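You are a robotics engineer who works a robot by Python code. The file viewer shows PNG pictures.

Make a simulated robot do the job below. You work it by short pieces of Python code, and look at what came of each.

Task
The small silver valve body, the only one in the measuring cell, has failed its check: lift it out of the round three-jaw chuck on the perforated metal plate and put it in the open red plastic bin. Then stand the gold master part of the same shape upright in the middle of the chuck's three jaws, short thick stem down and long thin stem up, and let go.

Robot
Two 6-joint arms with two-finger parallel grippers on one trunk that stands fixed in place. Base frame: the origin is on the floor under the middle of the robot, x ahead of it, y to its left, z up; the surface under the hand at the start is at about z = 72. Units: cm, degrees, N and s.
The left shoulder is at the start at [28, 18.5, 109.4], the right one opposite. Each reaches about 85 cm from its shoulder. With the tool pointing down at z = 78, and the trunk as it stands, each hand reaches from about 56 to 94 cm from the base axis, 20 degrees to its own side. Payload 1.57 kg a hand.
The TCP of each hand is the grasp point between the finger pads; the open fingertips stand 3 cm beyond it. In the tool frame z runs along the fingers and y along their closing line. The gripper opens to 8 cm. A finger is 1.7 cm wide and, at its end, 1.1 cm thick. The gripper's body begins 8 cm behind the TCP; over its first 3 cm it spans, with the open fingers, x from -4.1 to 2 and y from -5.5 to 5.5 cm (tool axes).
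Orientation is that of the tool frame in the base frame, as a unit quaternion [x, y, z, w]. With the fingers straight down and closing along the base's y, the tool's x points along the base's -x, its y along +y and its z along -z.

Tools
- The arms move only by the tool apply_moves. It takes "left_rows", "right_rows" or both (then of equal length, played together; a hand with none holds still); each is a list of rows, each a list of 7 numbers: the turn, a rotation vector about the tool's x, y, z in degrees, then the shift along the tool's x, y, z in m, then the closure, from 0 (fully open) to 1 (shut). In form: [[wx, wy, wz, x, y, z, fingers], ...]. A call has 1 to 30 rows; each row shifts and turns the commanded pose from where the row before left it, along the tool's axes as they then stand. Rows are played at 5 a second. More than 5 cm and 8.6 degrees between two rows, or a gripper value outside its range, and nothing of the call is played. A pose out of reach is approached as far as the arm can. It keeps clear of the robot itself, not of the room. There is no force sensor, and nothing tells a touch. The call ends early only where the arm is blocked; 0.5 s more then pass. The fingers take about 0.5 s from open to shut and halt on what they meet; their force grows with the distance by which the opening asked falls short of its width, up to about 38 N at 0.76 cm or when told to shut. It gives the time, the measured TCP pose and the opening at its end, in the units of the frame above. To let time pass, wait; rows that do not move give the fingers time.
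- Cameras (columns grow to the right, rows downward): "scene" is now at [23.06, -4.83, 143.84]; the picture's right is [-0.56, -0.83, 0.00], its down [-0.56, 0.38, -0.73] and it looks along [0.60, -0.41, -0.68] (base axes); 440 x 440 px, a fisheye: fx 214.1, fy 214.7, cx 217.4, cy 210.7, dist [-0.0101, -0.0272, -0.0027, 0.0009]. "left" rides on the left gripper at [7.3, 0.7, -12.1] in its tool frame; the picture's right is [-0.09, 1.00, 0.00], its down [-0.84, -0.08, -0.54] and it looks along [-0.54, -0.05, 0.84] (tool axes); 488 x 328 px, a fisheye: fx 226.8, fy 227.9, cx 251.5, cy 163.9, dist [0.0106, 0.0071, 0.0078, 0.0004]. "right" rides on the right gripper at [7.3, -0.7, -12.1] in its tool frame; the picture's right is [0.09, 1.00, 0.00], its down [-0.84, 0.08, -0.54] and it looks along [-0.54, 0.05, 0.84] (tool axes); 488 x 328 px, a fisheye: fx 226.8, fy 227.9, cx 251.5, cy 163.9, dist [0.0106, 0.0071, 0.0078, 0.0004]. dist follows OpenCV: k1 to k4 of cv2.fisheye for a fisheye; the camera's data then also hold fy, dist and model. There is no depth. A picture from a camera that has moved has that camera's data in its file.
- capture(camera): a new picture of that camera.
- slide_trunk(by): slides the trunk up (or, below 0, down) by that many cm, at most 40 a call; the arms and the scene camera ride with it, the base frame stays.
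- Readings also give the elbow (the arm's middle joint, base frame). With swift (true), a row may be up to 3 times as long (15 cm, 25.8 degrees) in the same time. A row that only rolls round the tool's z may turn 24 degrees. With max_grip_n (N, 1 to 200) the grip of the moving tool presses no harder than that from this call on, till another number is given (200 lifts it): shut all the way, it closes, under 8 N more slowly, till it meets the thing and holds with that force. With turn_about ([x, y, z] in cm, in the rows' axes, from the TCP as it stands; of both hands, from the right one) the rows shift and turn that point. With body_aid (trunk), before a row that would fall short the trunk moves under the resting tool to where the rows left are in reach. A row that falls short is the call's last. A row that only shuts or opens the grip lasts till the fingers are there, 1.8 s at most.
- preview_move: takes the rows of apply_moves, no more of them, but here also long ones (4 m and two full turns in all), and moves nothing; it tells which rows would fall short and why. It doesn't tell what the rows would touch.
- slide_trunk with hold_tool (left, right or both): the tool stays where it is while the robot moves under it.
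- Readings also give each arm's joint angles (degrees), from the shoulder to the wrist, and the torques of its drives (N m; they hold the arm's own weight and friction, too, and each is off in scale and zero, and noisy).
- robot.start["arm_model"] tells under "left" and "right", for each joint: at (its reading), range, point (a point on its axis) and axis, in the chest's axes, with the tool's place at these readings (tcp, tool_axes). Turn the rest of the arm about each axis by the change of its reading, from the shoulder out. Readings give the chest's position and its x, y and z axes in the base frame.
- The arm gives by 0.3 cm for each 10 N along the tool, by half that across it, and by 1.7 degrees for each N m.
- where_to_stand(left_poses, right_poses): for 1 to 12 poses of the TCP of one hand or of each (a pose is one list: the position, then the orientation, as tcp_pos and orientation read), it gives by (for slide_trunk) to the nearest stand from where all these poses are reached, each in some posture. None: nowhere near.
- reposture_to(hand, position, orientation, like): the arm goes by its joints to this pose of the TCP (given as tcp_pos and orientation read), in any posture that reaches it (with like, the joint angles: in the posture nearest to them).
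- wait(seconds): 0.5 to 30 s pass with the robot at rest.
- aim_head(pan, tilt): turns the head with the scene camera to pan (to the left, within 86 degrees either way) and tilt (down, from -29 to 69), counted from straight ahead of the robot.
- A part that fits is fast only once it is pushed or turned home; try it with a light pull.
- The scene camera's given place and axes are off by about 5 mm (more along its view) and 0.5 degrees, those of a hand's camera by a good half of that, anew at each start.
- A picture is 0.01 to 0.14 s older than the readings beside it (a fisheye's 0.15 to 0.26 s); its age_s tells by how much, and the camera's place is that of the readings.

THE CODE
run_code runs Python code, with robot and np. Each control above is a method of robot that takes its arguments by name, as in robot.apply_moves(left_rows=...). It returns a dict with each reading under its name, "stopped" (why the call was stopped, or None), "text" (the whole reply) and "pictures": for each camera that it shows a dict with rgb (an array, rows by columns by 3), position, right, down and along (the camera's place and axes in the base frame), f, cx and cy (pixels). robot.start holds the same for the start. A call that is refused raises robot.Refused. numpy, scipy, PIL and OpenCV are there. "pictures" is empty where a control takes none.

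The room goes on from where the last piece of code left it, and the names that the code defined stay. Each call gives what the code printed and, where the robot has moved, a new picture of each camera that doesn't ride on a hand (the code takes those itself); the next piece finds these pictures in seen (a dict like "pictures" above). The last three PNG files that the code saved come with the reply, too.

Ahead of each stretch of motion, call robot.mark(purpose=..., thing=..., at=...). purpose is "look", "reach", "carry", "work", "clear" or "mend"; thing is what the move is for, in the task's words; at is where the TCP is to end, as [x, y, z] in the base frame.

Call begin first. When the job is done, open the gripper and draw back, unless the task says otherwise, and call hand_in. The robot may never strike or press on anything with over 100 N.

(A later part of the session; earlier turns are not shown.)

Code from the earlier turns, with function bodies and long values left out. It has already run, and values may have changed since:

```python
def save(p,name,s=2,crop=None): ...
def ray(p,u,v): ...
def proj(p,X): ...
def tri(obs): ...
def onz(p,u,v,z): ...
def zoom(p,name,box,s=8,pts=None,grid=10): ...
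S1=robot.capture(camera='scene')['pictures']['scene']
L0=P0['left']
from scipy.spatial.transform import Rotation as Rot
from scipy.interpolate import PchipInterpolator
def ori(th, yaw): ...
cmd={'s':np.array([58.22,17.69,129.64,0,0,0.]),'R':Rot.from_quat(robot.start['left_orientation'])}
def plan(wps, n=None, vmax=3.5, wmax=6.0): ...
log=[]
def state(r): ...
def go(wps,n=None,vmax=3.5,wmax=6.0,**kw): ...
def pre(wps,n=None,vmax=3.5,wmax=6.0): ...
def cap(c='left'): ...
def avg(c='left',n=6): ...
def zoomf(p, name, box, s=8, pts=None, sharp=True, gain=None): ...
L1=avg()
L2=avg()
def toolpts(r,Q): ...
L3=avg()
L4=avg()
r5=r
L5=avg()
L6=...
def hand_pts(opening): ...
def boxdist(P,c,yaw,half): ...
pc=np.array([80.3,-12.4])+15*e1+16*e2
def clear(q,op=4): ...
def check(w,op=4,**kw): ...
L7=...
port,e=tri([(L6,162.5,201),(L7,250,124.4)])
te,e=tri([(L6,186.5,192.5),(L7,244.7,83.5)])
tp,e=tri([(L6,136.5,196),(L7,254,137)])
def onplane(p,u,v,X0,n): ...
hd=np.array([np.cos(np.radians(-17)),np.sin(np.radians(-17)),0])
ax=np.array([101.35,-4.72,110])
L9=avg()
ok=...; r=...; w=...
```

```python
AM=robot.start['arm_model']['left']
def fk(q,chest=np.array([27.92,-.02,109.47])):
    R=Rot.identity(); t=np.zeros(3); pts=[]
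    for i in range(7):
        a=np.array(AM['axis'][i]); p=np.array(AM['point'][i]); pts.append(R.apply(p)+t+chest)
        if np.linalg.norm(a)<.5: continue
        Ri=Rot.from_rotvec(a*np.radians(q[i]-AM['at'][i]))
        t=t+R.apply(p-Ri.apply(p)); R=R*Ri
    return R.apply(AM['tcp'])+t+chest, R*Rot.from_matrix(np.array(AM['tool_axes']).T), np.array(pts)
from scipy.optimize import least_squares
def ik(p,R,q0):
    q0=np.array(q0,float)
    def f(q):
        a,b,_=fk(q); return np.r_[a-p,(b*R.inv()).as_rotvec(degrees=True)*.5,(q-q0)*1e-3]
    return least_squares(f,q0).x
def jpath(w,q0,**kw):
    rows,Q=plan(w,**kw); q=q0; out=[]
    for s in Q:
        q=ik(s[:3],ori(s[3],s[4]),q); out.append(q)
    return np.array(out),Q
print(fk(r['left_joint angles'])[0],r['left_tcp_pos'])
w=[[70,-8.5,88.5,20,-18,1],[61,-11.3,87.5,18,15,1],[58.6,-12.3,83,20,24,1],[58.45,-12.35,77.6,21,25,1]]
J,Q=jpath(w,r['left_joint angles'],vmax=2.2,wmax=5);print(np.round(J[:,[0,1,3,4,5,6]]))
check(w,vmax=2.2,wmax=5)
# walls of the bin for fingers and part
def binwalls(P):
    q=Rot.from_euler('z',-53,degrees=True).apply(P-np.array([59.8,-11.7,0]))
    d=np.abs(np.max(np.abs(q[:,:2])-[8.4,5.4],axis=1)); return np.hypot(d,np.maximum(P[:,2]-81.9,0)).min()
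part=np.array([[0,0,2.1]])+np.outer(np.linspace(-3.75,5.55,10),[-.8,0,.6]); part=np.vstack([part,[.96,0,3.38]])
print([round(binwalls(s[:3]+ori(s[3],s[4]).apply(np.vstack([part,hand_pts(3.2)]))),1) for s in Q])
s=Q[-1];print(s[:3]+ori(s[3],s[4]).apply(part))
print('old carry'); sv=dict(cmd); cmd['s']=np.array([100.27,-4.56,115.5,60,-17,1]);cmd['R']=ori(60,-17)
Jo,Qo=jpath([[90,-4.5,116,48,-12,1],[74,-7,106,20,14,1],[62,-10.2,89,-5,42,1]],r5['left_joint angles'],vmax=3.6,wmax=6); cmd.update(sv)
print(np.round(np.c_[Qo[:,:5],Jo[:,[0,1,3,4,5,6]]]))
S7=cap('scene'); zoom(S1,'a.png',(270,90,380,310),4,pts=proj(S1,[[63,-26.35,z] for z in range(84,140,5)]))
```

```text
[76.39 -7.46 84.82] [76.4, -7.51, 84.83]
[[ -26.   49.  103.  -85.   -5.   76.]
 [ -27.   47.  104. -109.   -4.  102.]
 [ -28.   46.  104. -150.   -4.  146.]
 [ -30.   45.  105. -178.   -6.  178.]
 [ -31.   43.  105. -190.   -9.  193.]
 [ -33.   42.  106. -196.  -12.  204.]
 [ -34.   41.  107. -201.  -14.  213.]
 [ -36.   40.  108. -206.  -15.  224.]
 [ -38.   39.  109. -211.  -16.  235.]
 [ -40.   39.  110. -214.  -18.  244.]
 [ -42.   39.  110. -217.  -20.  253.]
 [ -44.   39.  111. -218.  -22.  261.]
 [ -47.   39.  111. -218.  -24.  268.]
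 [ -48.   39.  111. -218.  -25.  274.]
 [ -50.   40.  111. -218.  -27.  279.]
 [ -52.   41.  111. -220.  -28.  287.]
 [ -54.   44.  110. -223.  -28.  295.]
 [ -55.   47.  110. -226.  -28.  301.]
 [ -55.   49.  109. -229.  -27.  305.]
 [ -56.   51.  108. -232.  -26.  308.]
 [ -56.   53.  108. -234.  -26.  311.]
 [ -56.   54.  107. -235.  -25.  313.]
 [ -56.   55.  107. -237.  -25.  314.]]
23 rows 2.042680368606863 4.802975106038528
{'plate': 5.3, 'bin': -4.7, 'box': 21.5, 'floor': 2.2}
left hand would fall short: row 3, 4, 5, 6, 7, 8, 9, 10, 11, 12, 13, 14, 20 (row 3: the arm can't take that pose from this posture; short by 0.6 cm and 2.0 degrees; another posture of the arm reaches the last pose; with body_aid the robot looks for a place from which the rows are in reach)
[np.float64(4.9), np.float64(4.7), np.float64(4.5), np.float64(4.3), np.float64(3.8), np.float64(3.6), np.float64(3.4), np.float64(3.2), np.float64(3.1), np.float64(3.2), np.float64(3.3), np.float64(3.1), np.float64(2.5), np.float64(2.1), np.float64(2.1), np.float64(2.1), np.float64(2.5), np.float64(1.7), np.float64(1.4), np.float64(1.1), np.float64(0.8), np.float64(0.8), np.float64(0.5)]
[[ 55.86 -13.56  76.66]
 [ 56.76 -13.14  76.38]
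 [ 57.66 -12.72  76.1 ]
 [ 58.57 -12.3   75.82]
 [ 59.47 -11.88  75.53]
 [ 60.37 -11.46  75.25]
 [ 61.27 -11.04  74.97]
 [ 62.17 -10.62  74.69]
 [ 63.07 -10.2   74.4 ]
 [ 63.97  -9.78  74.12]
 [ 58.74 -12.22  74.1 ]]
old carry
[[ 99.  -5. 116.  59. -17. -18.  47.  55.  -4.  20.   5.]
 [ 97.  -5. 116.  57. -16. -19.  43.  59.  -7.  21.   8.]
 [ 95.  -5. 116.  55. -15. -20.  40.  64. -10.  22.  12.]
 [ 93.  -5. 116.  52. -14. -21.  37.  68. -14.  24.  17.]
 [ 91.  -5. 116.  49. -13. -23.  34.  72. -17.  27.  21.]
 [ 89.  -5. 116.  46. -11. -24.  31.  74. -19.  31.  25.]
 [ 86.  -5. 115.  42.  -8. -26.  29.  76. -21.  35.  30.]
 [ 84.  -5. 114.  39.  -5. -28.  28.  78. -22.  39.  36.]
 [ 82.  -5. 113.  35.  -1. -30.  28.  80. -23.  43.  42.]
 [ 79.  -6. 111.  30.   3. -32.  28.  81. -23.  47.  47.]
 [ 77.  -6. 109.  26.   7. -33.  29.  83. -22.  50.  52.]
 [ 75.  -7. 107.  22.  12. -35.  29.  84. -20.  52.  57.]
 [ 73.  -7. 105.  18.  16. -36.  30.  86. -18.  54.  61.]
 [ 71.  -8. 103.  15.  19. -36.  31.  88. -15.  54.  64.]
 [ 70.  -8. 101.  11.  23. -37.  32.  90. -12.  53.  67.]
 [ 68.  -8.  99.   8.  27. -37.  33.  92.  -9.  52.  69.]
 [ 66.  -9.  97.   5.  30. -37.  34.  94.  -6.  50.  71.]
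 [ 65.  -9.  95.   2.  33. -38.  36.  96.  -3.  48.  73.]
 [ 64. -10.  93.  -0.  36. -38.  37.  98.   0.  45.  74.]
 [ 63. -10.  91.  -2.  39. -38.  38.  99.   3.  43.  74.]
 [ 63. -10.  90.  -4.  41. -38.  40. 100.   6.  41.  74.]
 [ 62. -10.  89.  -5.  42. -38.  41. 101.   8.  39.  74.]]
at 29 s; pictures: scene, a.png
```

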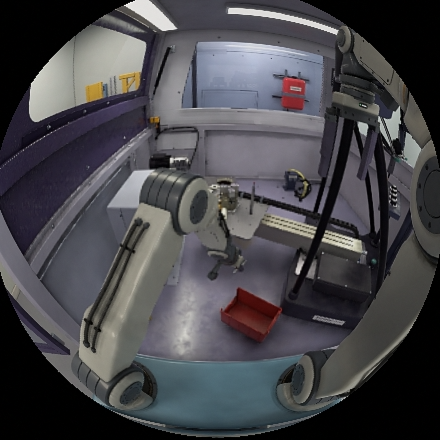

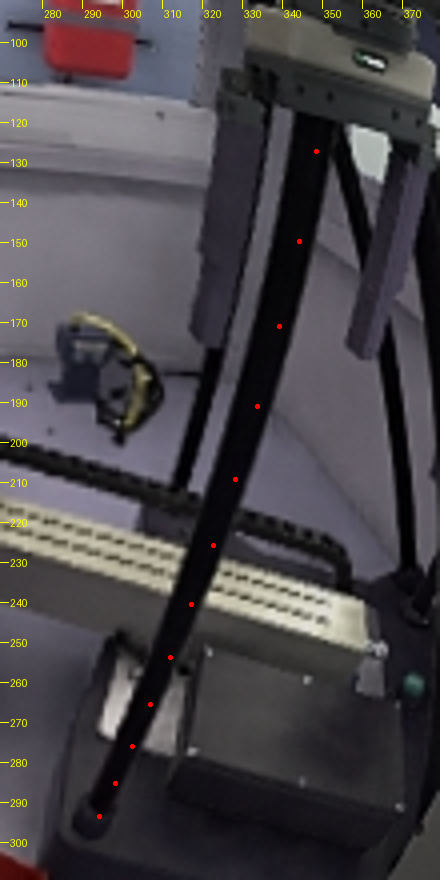

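```python
def to_s(p,R,cl):
    z=R.apply([0,0,1]); y=R.apply([0,1,0])
    return np.r_[p,np.degrees(np.arccos(-z[2])),np.degrees(np.arctan2(-y[0],y[1])),cl]
def jplan(wps,q0,seeds,n,svals=None):
    Js=[ik(cmd['s'][:3],cmd['R'],q0)]
    for wv,sd in zip(wps,seeds): Js.append(ik(np.array(wv[:3],float),ori(wv[3],wv[4]),sd))
    Js=np.array(Js); W=np.vstack([cmd['s']]+[np.array(x,float) for x in wps])
    s=np.r_[0,np.cumsum(np.maximum(np.linalg.norm(np.diff(W[:,:3],axis=0),axis=1)/2.2,np.linalg.norm(np.diff(W[:,3:5],axis=0),axis=1)/5))]
    f=PchipInterpolator(s,np.c_[Js,W[:,5]],axis=0)
    t=np.linspace(0,1,n+1)[1:]; e=0.35*t+0.65*(3*t**2-2*t**3)
    JJ=f(e*s[-1]); rows=[];poses=[]; p=cmd['s'][:3].copy(); R=cmd['R']
    for i,j in enumerate(JJ):
        pn,Rn,_=fk(j[:7])
        if i==n-1: pn=W[-1,:3];Rn=ori(W[-1,3],W[-1,4])
        rows.append([float(a) for a in (*(R.inv()*Rn).as_rotvec(degrees=True),*(R.inv().apply(pn-p)/100),np.clip(j[7],0,1))]); p=pn;R=Rn;poses.append((pn,Rn))
    return rows,poses,JJ,W[-1]
def jgo(rows,last):
    r=robot.apply_moves(left_rows=rows); cmd['s']=last.copy();cmd['R']=ori(last[3],last[4]);log.append(r);state(r)
    if r['stopped']: print(r['text'])
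    return r
w=[[69,-8.5,88.5,18,-10,1],[60.5,-11.4,87,17,28,1],[59.2,-12.1,83,18,35,1],[59.1,-12.15,77.5,18,35,1]]
seeds=[[-36,40,0,108,-40,14,50],[-50,40,0,111,-40,28,110],[-54,45,0,110,-45,28,130],[-55,55,0,107,-55,27,140]]
rows,poses,JJ,last=jplan(w,r['left_joint angles'],seeds,26)
print(np.round(np.c_[[p for p,R in poses],JJ[:,[0,1,3,4,5,6]]],1))
a=np.array(rows);print(np.linalg.norm(a[:,3:6],axis=1).max()*100,np.linalg.norm(a[:,:3],axis=1).max())
print([round(float(binwalls(p+R.apply(np.vstack([part,hand_pts(2.8)])))),1) for p,R in poses])
print([round(float(boxdist(p+R.apply(hand_pts(2.8)),[*pc,93.2],-26.6,[15,16,.7])),1) for p,R in poses])
print((poses[-1][0]+poses[-1][1].apply(part))[:,2].min())
print(robot.preview_move(left_rows=rows)['text'])
```

```text
[[ 76.6  -7.5  85.  -26.2  48.9 102.9 -72.1  -4.8  62.9]
 [ 76.6  -7.4  85.5 -26.9  48.  103.2 -67.3  -2.8  60.7]
 [ 76.5  -7.3  86.2 -27.8  46.9 103.6 -61.5  -0.4  58.3]
 [ 76.1  -7.2  86.8 -28.9  45.7 104.1 -55.    2.4  56. ]
 [ 75.4  -7.2  87.4 -30.   44.4 104.6 -48.1   5.3  54. ]
 [ 74.3  -7.3  88.  -31.3  43.1 105.1 -41.2   8.4  52.4]
 [ 73.   -7.5  88.3 -32.7  41.9 105.6 -34.9  11.5  51.2]
 [ 71.5  -7.8  88.6 -34.2  40.9 106.  -29.7  14.5  50.6]
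 [ 70.   -8.2  88.6 -35.8  40.3 106.4 -26.4  17.2  50.3]
 [ 68.7  -8.6  88.4 -37.4  40.1 106.6 -25.7  19.5  50.4]
 [ 67.4  -8.9  88.2 -39.1  40.2 106.8 -25.9  21.7  52.7]
 [ 66.1  -9.2  88.  -40.9  40.2 107.  -26.4  23.9  57.6]
 [ 64.9  -9.5  87.8 -42.7  40.3 107.1 -27.2  26.   64.6]
 [ 63.8  -9.8  87.7 -44.5  40.5 107.3 -28.1  27.9  72.9]
 [ 62.8 -10.   87.5 -46.2  40.7 107.4 -29.2  29.5  81.9]
 [ 61.9 -10.4  87.4 -47.8  40.9 107.4 -30.4  30.7  90.8]
 [ 61.2 -10.8  87.2 -49.3  41.2 107.5 -31.6  31.5  99. ]
 [ 60.6 -11.3  87.  -50.7  41.5 107.5 -32.7  31.8 106. ]
 [ 60.  -11.8  86.2 -52.   42.8 107.1 -33.9  31.8 112. ]
 [ 59.4 -12.1  84.4 -53.1  45.8 106.1 -35.3  31.6 117.5]
 [ 59.2 -12.1  82.7 -53.5  48.4 105.3 -36.7  31.3 121.2]
 [ 59.2 -11.9  81.4 -53.6  50.5 104.6 -38.1  30.7 123.7]
 [ 59.2 -12.   80.1 -53.6  52.3 104.1 -39.5  29.7 125.7]
 [ 59.2 -12.   79.1 -53.6  53.9 103.6 -40.8  28.7 127. ]
 [ 59.1 -12.1  78.2 -53.6  55.2 103.2 -42.   27.8 127.8]
 [ 59.1 -12.2  77.5 -53.6  56.1 102.9 -42.8  27.  128.1]]
1.986884008871062 6.469081973647661
[5.3, 5.5, 5.7, 5.8, 5.4, 4.9, 4.3, 3.7, 3.3, 3.0, 3.0, 3.0, 2.4, 1.7, 1.5, 1.9, 2.2, 2.6, 2.8, 2.5, 1.9, 1.7, 1.6, 1.5, 1.5, 1.4]
[5.0, 5.3, 5.9, 6.6, 7.1, 7.7, 8.4, 9.4, 10.3, 11.2, 12.0, 12.9, 13.7, 14.5, 15.0, 15.3, 15.7, 16.1, 16.6, 17.0, 17.1, 17.2, 17.4, 17.7, 18.0, 18.3]
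73.70779857154209
every row is in reach
at 29 s; pictures: scene
```

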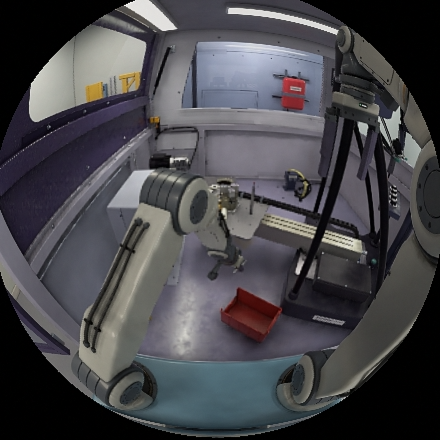

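```python
w=[[69,-8.5,89.3,18,-10,1],[60.5,-11.4,88,17,28,1],[59.2,-12.1,83,18,35,1],[59.1,-12.15,77.1,18,35,1]]
rows,poses,JJ,last=jplan(w,r['left_joint angles'],seeds,26)
print([round(float(binwalls(p+R.apply(np.vstack([part,hand_pts(2.8)])))),1) for p,R in poses])
pv=robot.preview_move(left_rows=rows)['text'];print(pv)
if 'every row' in pv:
    robot.mark(purpose="carry",thing="silver valve body into the red bin",at=w[-1][:3])
    r=jgo(rows,last)
    L11=avg(); save(L11,'left.png',2)
    zoom(cap('scene'),'a.png',(190,240,310,360),7)
```

```text
[5.4, 5.7, 5.9, 6.0, 5.7, 5.3, 4.8, 4.4, 4.0, 3.8, 3.8, 3.5, 2.8, 2.4, 2.5, 2.8, 3.1, 3.3, 2.9, 2.6, 1.9, 1.7, 1.6, 1.5, 1.4, 1.4]
every row is in reach
t 34.4 stopped None tcp [58.96, -12.15, 77.24] err [-0.14  0.    0.14] rot err [ 0.01  0.03 -0.11] open 1.51
 joints [-53.9, 56.2, 0.0, 103.2, -43.3, 26.8, 128.8] torq [0.04, -15.15, 0.15, -2.82, -0.08, 0.16, -0.02] elbow [45.28, -5.12, 124.74] chest [27.92, -0.03, 109.47]
at 34 s; pictures: scene, left.png, a.png
```

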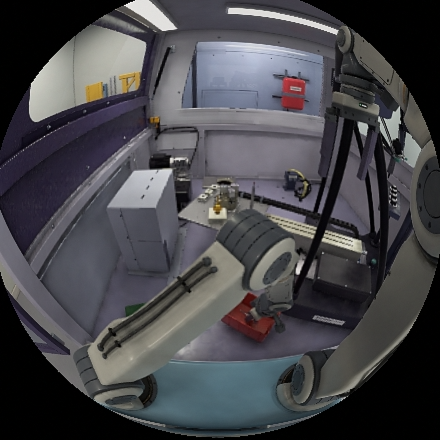

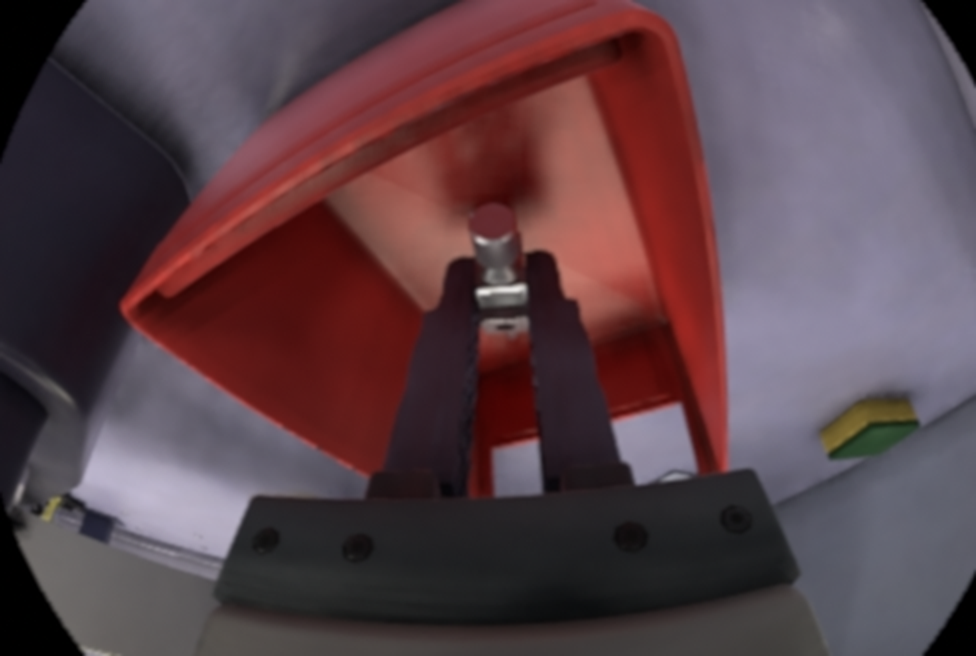

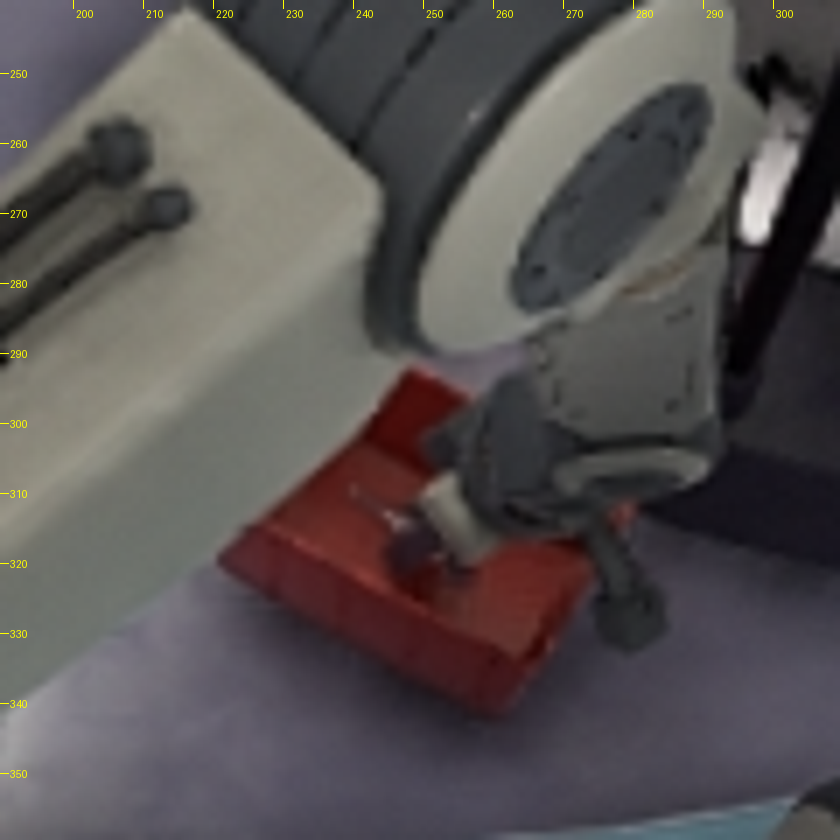

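```python
robot.mark(purpose="clear",thing="silver valve body in the red bin",at=[59.2,-12.0,88])
rows,Q=plan([[59.2,-12.0,88,19,33,.62]],n=9)
rows=[[0,0,0,0,0,0,.62],[0,0,0,0,0,0,.62]]+[x[:6]+[.62] for x in rows]
r=jgo(rows,Q[-1])
L12=avg(); save(L12,'left.png',2)
zoom(cap('scene'),'a.png',(190,240,310,360),7)
```

```text
t 37.3 stopped None tcp [59.18, -12.1, 88.11] err [-0.02 -0.1   0.11] rot err [ 0.14  0.45 -0.11] open 3.04
 joints [-53.9, 40.4, 0.0, 106.9, -32.7, 36.4, 113.9] torq [0.2, -14.33, 0.09, -3.16, -0.1, 0.19, 0.0] elbow [42.0, -1.12, 132.12] chest [27.92, -0.02, 109.47]
at 37 s; pictures: scene, left.png, a.png
```

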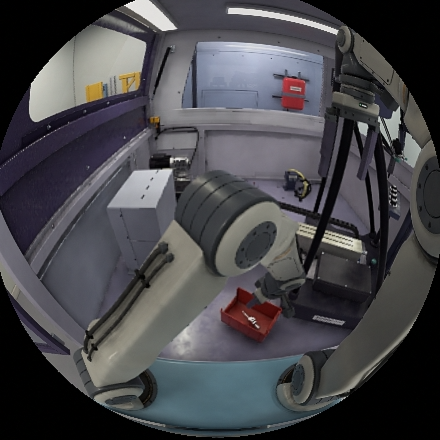

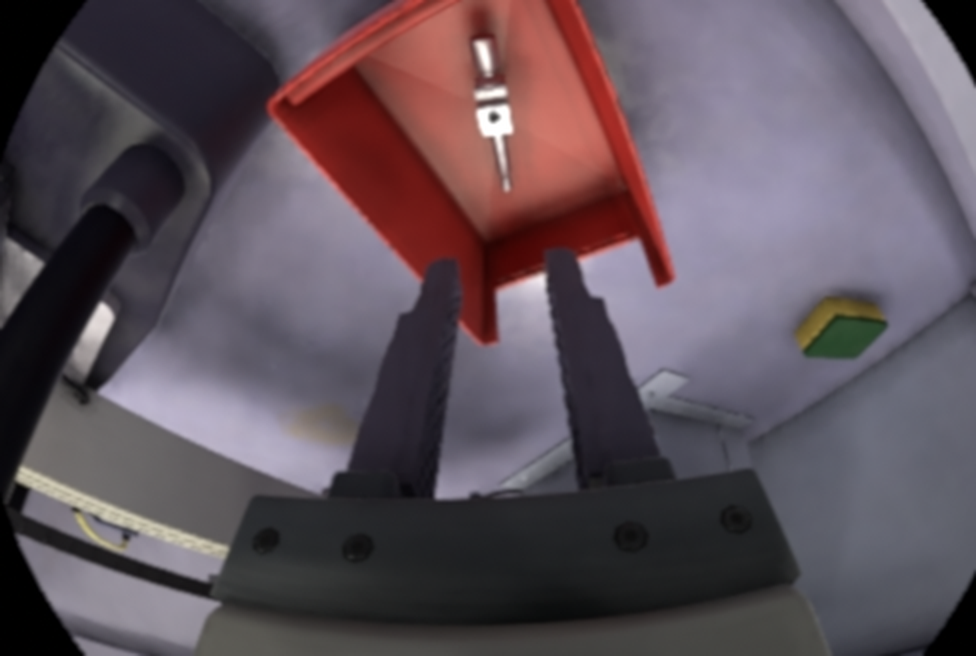

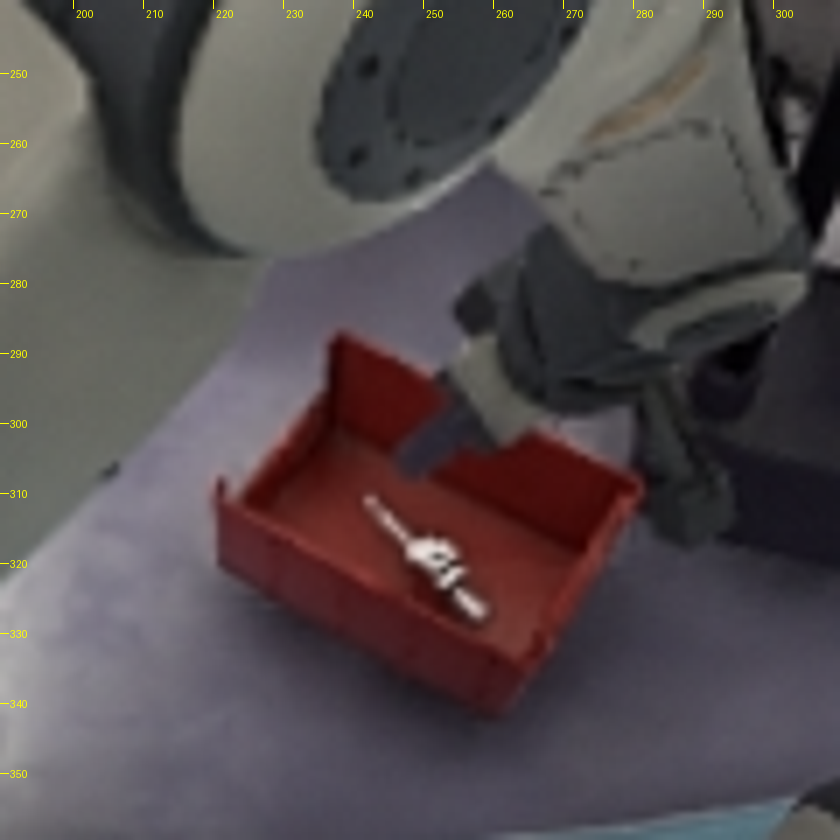

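```python
a=onz(L1,230.5,26,100.05);b=onz(L1,253.5,18.7,100.05);print(a,b,np.degrees(np.arctan2(-(b-a)[0],(b-a)[1])))
a=onz(L1,229.7,39,96.8);b=onz(L1,274.5,26,96.8);print(a,b,np.degrees(np.arctan2(-(b-a)[0],(b-a)[1])))
w=[[67,-6.5,100,30,16,.5],[82,0,108.5,45,0,.35]]
full=w+[[86.5,0.2,103.7,60,0,.35],[91.3,.2,100.7,60,0,.35],[91.3,.2,108,60,0,.35],[94,-1.5,111,60,0,.35],[99.7,-4.7,110.7,60,0,.35],[99.7,-4.7,107.6,60,0,.35]]
J,Q=jpath(full,r['left_joint angles'],n=30);print(np.round(np.c_[Q[:,:5],J[:,[0,1,3,4,5,6]]]))
check(w,vmax=3)
```

```text
[ 92.05  -1.28 100.05] [ 92.04   1.73 100.05] 0.20324477748589712
[96.57 -3.33 96.8 ] [96.57  3.58 96.8 ] 0.01975203030047533
[[  60.  -12.   89.   20.   32.  -54.   39.  108.  -34.   36.  114.]
 [  60.  -11.   90.   20.   30.  -53.   38.  108.  -35.   37.  113.]
 [  61.  -11.   91.   22.   29.  -52.   36.  109.  -37.   37.  111.]
 [  62.  -10.   93.   23.   27.  -51.   34.  110.  -38.   38.  109.]
 [  62.   -9.   94.   24.   24.  -50.   32.  110.  -39.   38.  106.]
 [  64.   -9.   96.   26.   22.  -49.   29.  111.  -41.   39.  103.]
 [  65.   -8.   98.   27.   19.  -47.   27.  111.  -43.   39.  100.]
 [  66.   -7.   99.   29.   17.  -46.   25.  111.  -45.   38.   97.]
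 [  68.   -6.  101.   31.   14.  -43.   24.  111.  -47.   37.   93.]
 [  70.   -5.  103.   33.   11.  -40.   22.  110.  -48.   35.   88.]
 [  73.   -3.  105.   35.    8.  -36.   21.  109.  -48.   33.   81.]
 [  76.   -2.  106.   37.    5.  -33.   21.  107.  -48.   30.   74.]
 [  78.   -1.  107.   40.    2.  -29.   21.  104.  -47.   27.   69.]
 [  81.   -0.  108.   43.    0.  -27.   23.  102.  -50.   24.   68.]
 [  83.    0.  108.   46.    0.  -26.   24.  101.  -60.   21.   77.]
 [  84.    0.  107.   53.    0.  -26.   27.  104.  -94.   20.  111.]
 [  86.    0.  105.   59.    0.  -26.   32.  106. -121.   26.  138.]
 [  88.    0.  103.   60.    0.  -24.   37.  102. -127.   26.  143.]
 [  91.    0.  101.   60.    0.  -23.   42.   95. -127.   25.  141.]
 [  91.    0.  101.   60.    0.  -23.   43.   94. -125.   24.  139.]
 [  91.    0.  104.   60.    0.  -23.   39.   93. -117.   22.  130.]
 [  91.    0.  108.   60.    0.  -23.   36.   91. -105.   20.  118.]
 [  92.   -0.  110.   60.    0.  -23.   36.   87.  -92.   20.  104.]
 [  94.   -2.  111.   60.    0.  -23.   39.   79.  -79.   20.   90.]
 [  96.   -3.  111.   60.    0.  -24.   44.   70.  -69.   22.   80.]
 [  98.   -4.  111.   60.    0.  -24.   49.   60.  -59.   24.   69.]
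 [ 100.   -5.  111.   60.    0.  -24.   52.   54.  -54.   26.   63.]
 [ 100.   -5.  110.   60.    0.  -24.   53.   54.  -55.   25.   64.]
 [ 100.   -5.  109.   60.    0.  -24.   53.   56.  -58.   24.   68.]
 [ 100.   -5.  108.   60.    0.  -24.   54.   57.  -62.   23.   72.]]
17 rows 2.5159786836038474 3.2575985717392597
{'plate': 10.8, 'bin': 3.8, 'box': 16.3, 'floor': 13.4}
every row is in reach
at 37 s; pictures: scene
```

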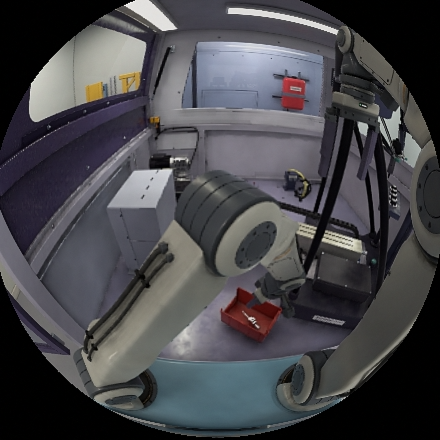

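```python
robot.mark(purpose="reach",thing="gold master part",at=[82,0,108.5])
r=go(w,vmax=3); r13=r
L13=avg(); save(L13,'left.png',2)
pts=proj(L13,[[92.85,.2,105],[101.35,-4.7,103]]);print(pts)
zoomf(L13,'a.png',(180,40,300,180),7,pts=pts)
```

```text
t 41.6 stopped None tcp [82.09, 0.16, 108.75] err [0.09 0.16 0.25] rot err [-0.15  0.33  0.06] open 5.24
 joints [-25.6, 23.4, 0.0, 100.8, -52.7, 22.3, 69.5] torq [0.08, -12.09, 0.15, -5.6, -0.15, -0.2, 0.0] elbow [42.66, 11.41, 137.99] chest [27.92, -0.02, 109.46]
[[254.48 148.93]
 [224.54 154.29]]
at 42 s; pictures: scene, left.png, a.png
```

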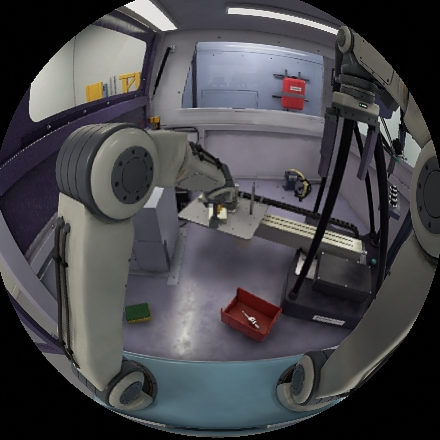

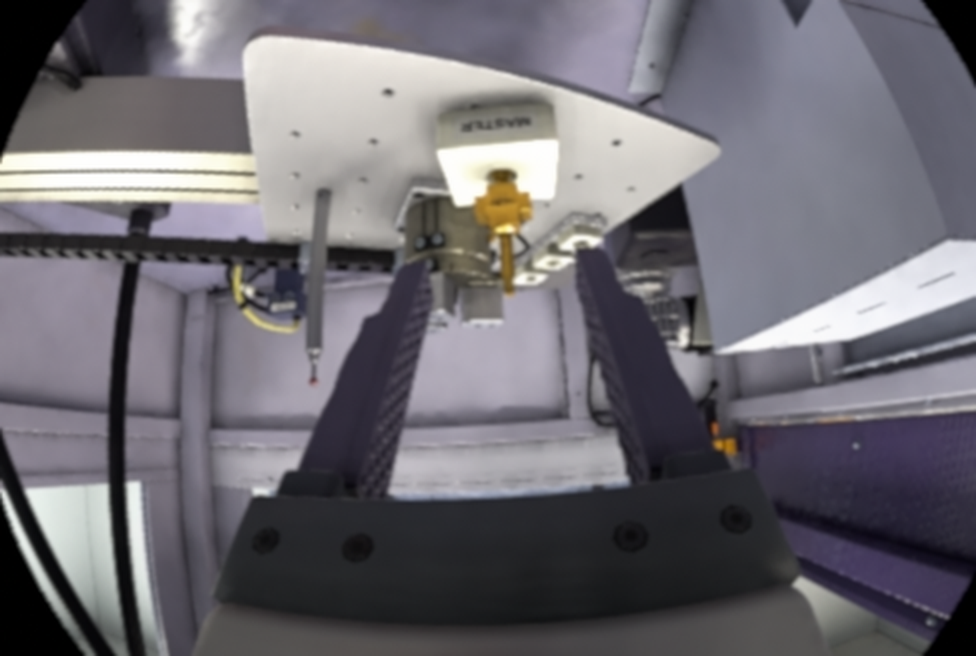

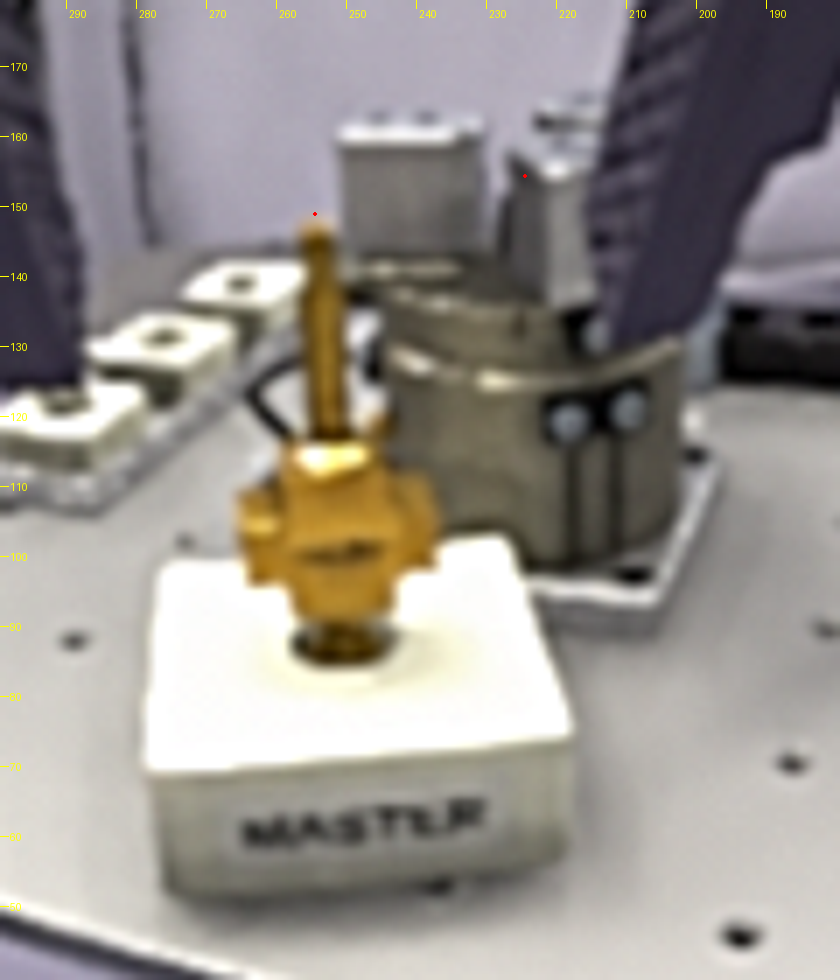

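```python
gt,e=tri([(L1,245.8,53.3),(L13,254.3,146.7)]);print(gt,e)
print(tri([(L0,194,230),(L1,245.8,53.3),(L13,254.3,146.7)]))
print('block BL',tri([(L1,274.5,26),(L13,277,99.3)]),'BR',tri([(L1,229.7,39),(L13,226.3,103)]))
zt=ori(60,0).apply([0,0,1])
g=np.array([gt[0],gt[1]-.1,gt[2]-5.5+.25]); print('grip point',g,'tcp',g-1.9*zt)
tp=g-(1.9+5)*zt
w=[[*tp,60,0,.35]]
m,ok=check(w,vmax=1.5,wmax=2.5)
if ok:
    robot.mark(purpose="reach",thing="gold master part",at=[float(x) for x in tp])
    r=go(w,vmax=1.5,wmax=2.5); r14=r
    L14=avg(); save(L14,'left.png',2)
    zoomf(L14,'a.png',(190,70,310,200),7,pts=proj(L14,[gt,g]))
```

```text
[ 93.18   0.16 104.65] [array([ 0.2, -0.1]), array([-0.2,  0.1])]
(array([ 93.13,   0.14, 104.7 ]), [array([ 0.3, -0.1]), array([-0.1, -0.1]), array([-0.4,  0.4])])
block BL (array([96.31,  3.63, 97.12]), [array([ 0.2, -0.1]), array([-0.2,  0.1])]) BR (array([96.54, -3.37, 96.88]), [array([-0.4,  0.2]), array([ 0.5, -0.2])])
grip point [93.18  0.06 99.4 ] tcp [ 91.54   0.06 100.35]
10 rows 1.0081711733657495 1.9679999999999995
{'plate': 6.7, 'bin': 19.2, 'box': 15.2, 'floor': 27.2}
every row is in reach
t 44.0 stopped None tcp [87.18, 0.21, 102.88] err [-0.03  0.15  0.03] rot err [-0.06  0.16  0.1 ] open 5.24
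 joints [-24.8, 35.7, 0.0, 103.7, -126.5, 26.8, 142.8] torq [0.26, -14.22, 0.17, -4.51, -0.28, 0.79, 0.06] elbow [47.78, 9.09, 133.83] chest [27.92, -0.03, 109.46]
at 44 s; pictures: scene, left.png, a.png
```

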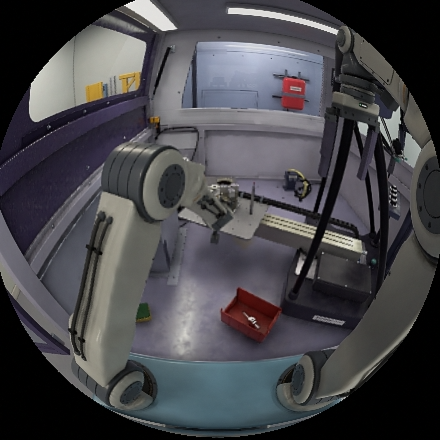

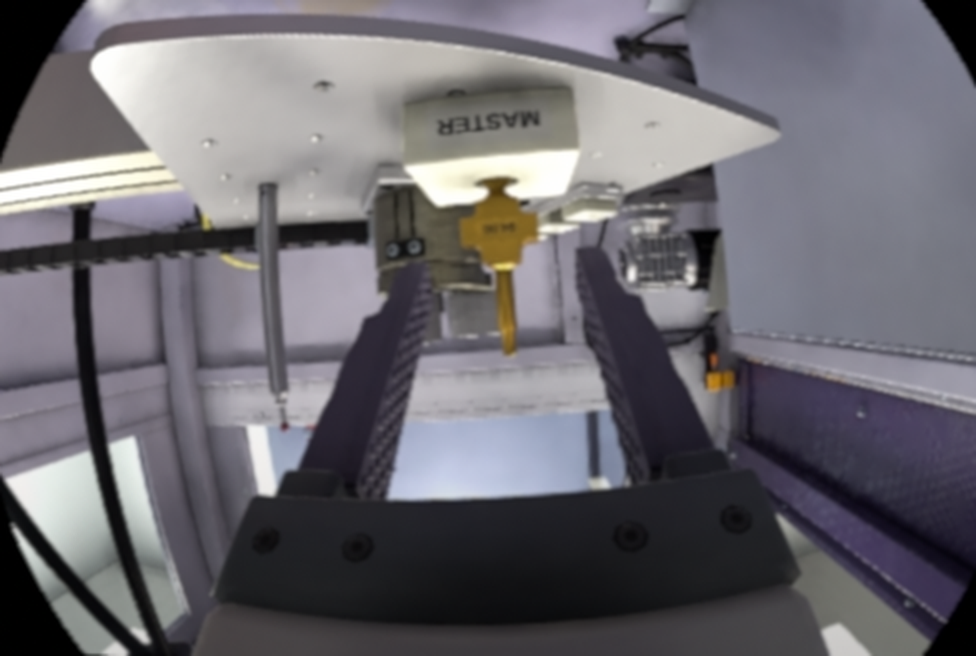

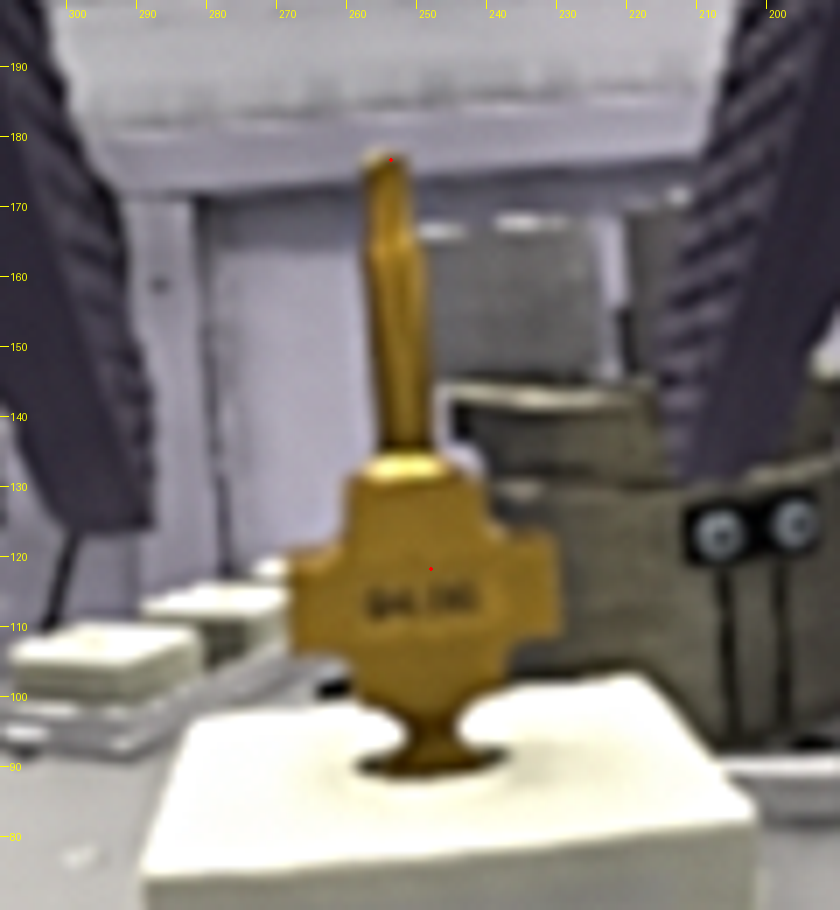

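```python
print(tri([(L1,245.8,53.3),(L13,254.3,146.7),(L14,254.5,177.3)]))
X=np.array([1.,0,0])
for nm,u,v in [('wRt',229.8,123.3),('wRb',229.2,108.5),('wLt',268.8,120.5),('wLb',268,105.7)]:
    print(nm,onplane(L14,u,v,[93.18-.75,0,0],X))
wc=onplane(L14,249,114.5,[93.18-.75,0,0],X);print(wc)
tp=np.array([93.18,wc[1]-.11-.08,wc[2]+.25])-1.9*zt;print(tp)
robot.mark(purpose="reach",thing="gold master part",at=[float(x) for x in tp])
r=go([[*tp,60,0,.42]],vmax=1.1); r15=r
L15=avg(); save(L15,'left.png',2)
zoomf(L15,'a.png',(190,85,310,225),7)
```

```text
(array([ 93.12,   0.19, 104.69]), [array([ 0.3, -0.3]), array([0.1, 0.3]), array([-0.5, -0.1])])
wRt [92.43 -1.5  99.82]
wRb [92.43 -1.47 98.51]
wLt [92.43  1.87 99.87]
wLb [92.43  1.92 98.57]
[92.43  0.22 99.21]
[ 91.53   0.03 100.41]
t 46.0 stopped None tcp [91.76, -0.0, 100.46] err [ 0.23 -0.03  0.05] rot err [-0.06  0.41  0.1 ] open 4.72
 joints [-22.7, 43.9, 0.0, 93.0, -125.3, 24.2, 139.8] torq [0.1, -15.64, 0.14, -5.07, -0.29, 0.63, 0.03] elbow [51.28, 8.57, 130.73] chest [27.92, -0.02, 109.46]
at 46 s; pictures: scene, left.png, a.png
```

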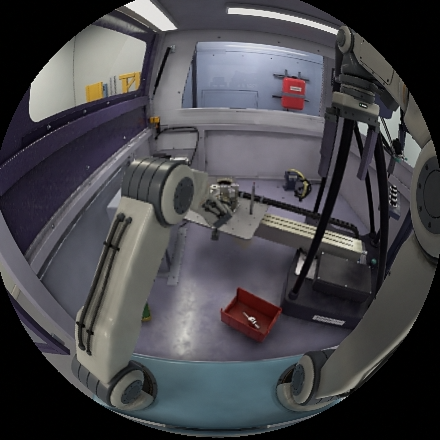

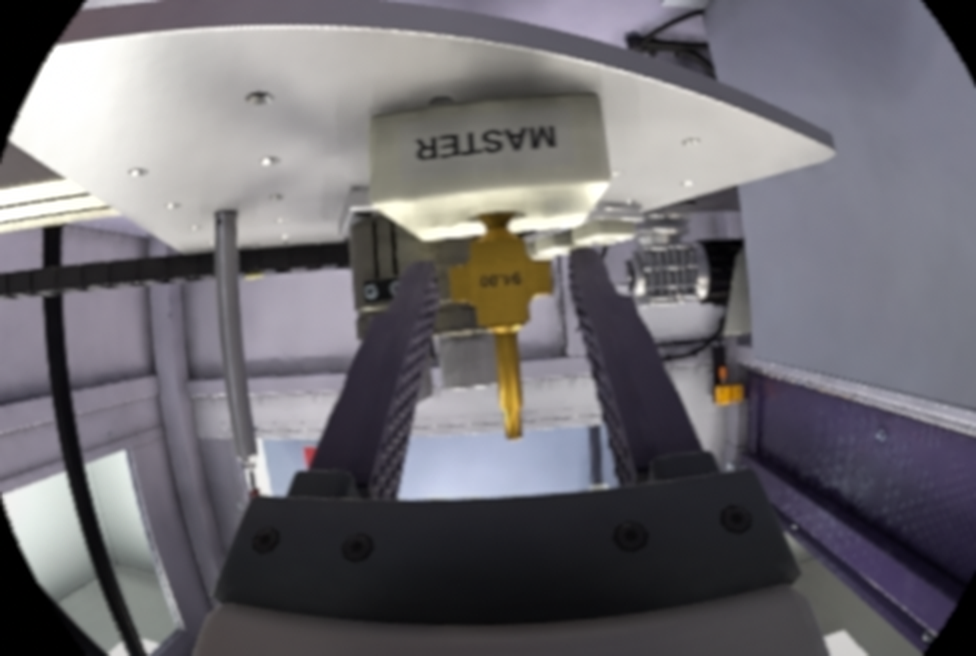

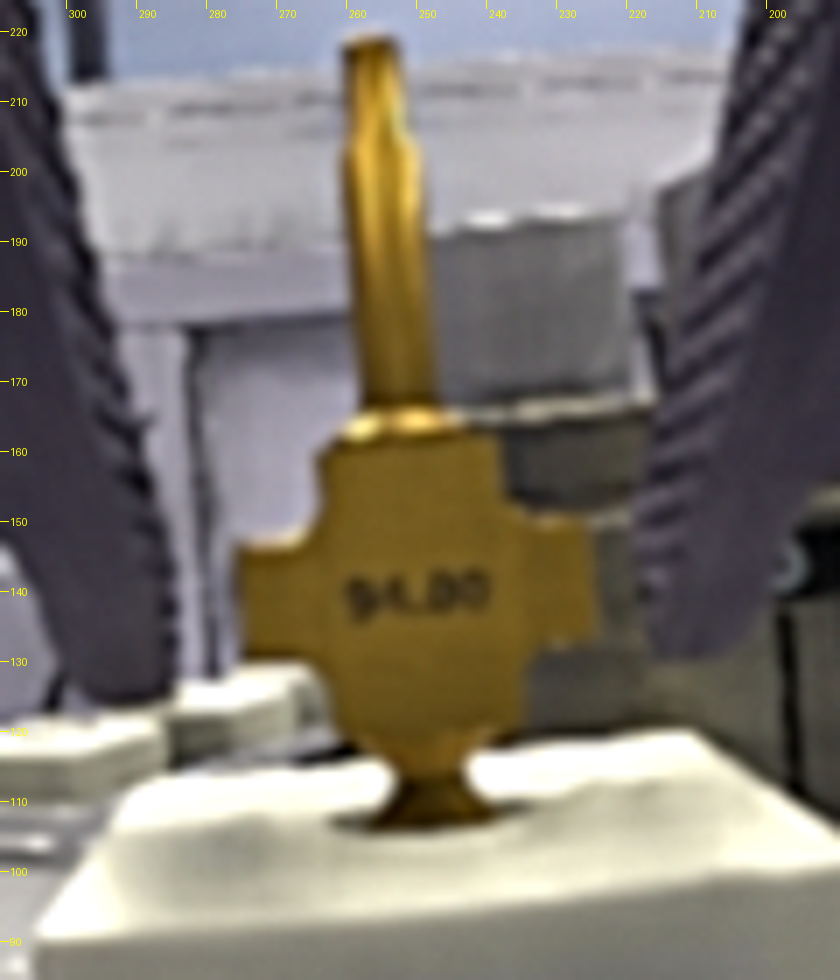

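```python
robot.mark(purpose="reach",thing="gold master part",at=[float(x) for x in tp])
r=robot.apply_moves(left_rows=[[0,0,0,0,0,0,1.0]])
cmd['s'][5]=1.0; state(r); r16=r
L16=avg()
zoomf(L16,'a.png',(190,85,310,225),7)
```

```text
t 47.0 stopped None tcp [91.77, 0.01, 100.45] err [ 0.24 -0.02  0.04] rot err [-0.06  0.41  0.1 ] open 3.26
 joints [-22.7, 44.0, 0.0, 92.9, -125.3, 24.2, 139.7] torq [-0.19, -15.88, 0.09, -4.63, -0.21, 0.62, 0.04] elbow [51.28, 8.57, 130.73] chest [27.92, -0.02, 109.47]
at 47 s; pictures: scene, a.png
```

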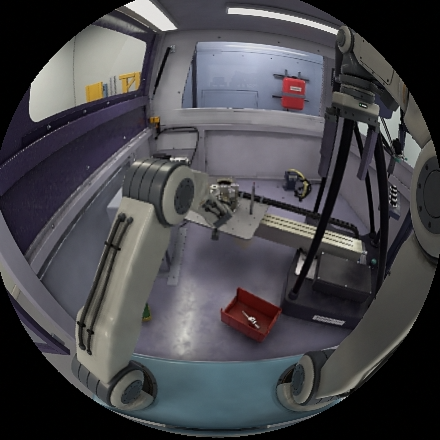

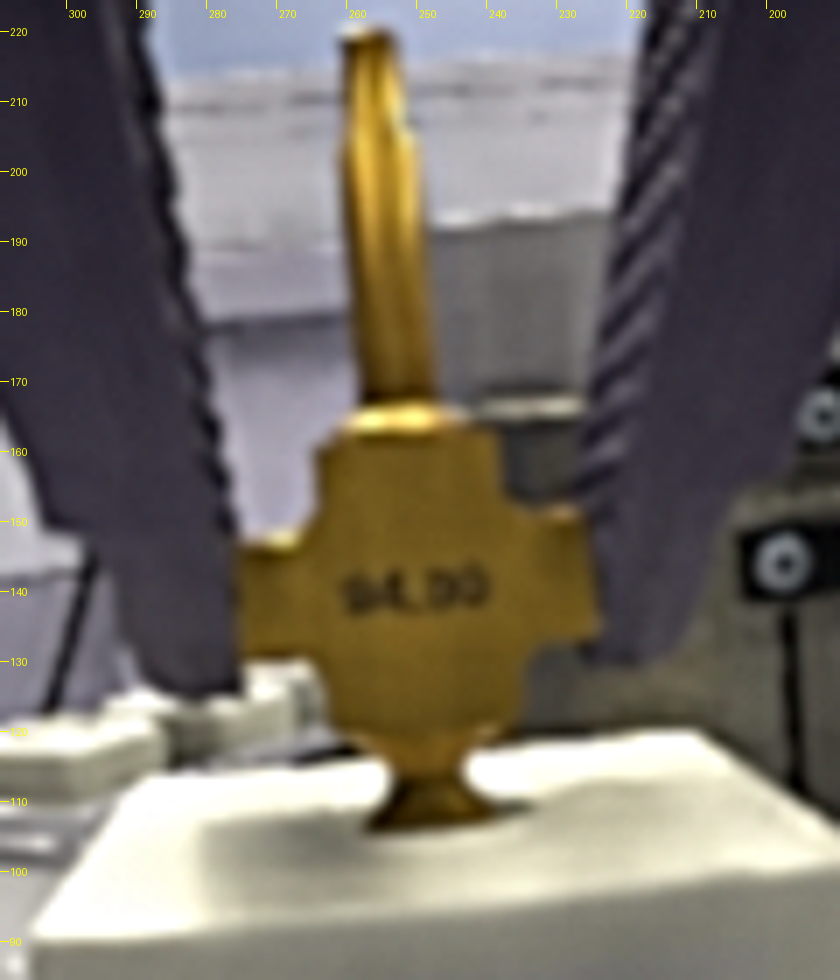

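```python
zoomf(L3,'a.png',(190,30,310,95),10,gain=(20,250))
zoomf(L5,'b.png',(200,0,300,45),12,gain=(20,255))
zoomf(L2,'c.png',(200,30,300,80),12,gain=(20,250))
```

```text
at 47 s; pictures: a.png, b.png, c.png
```

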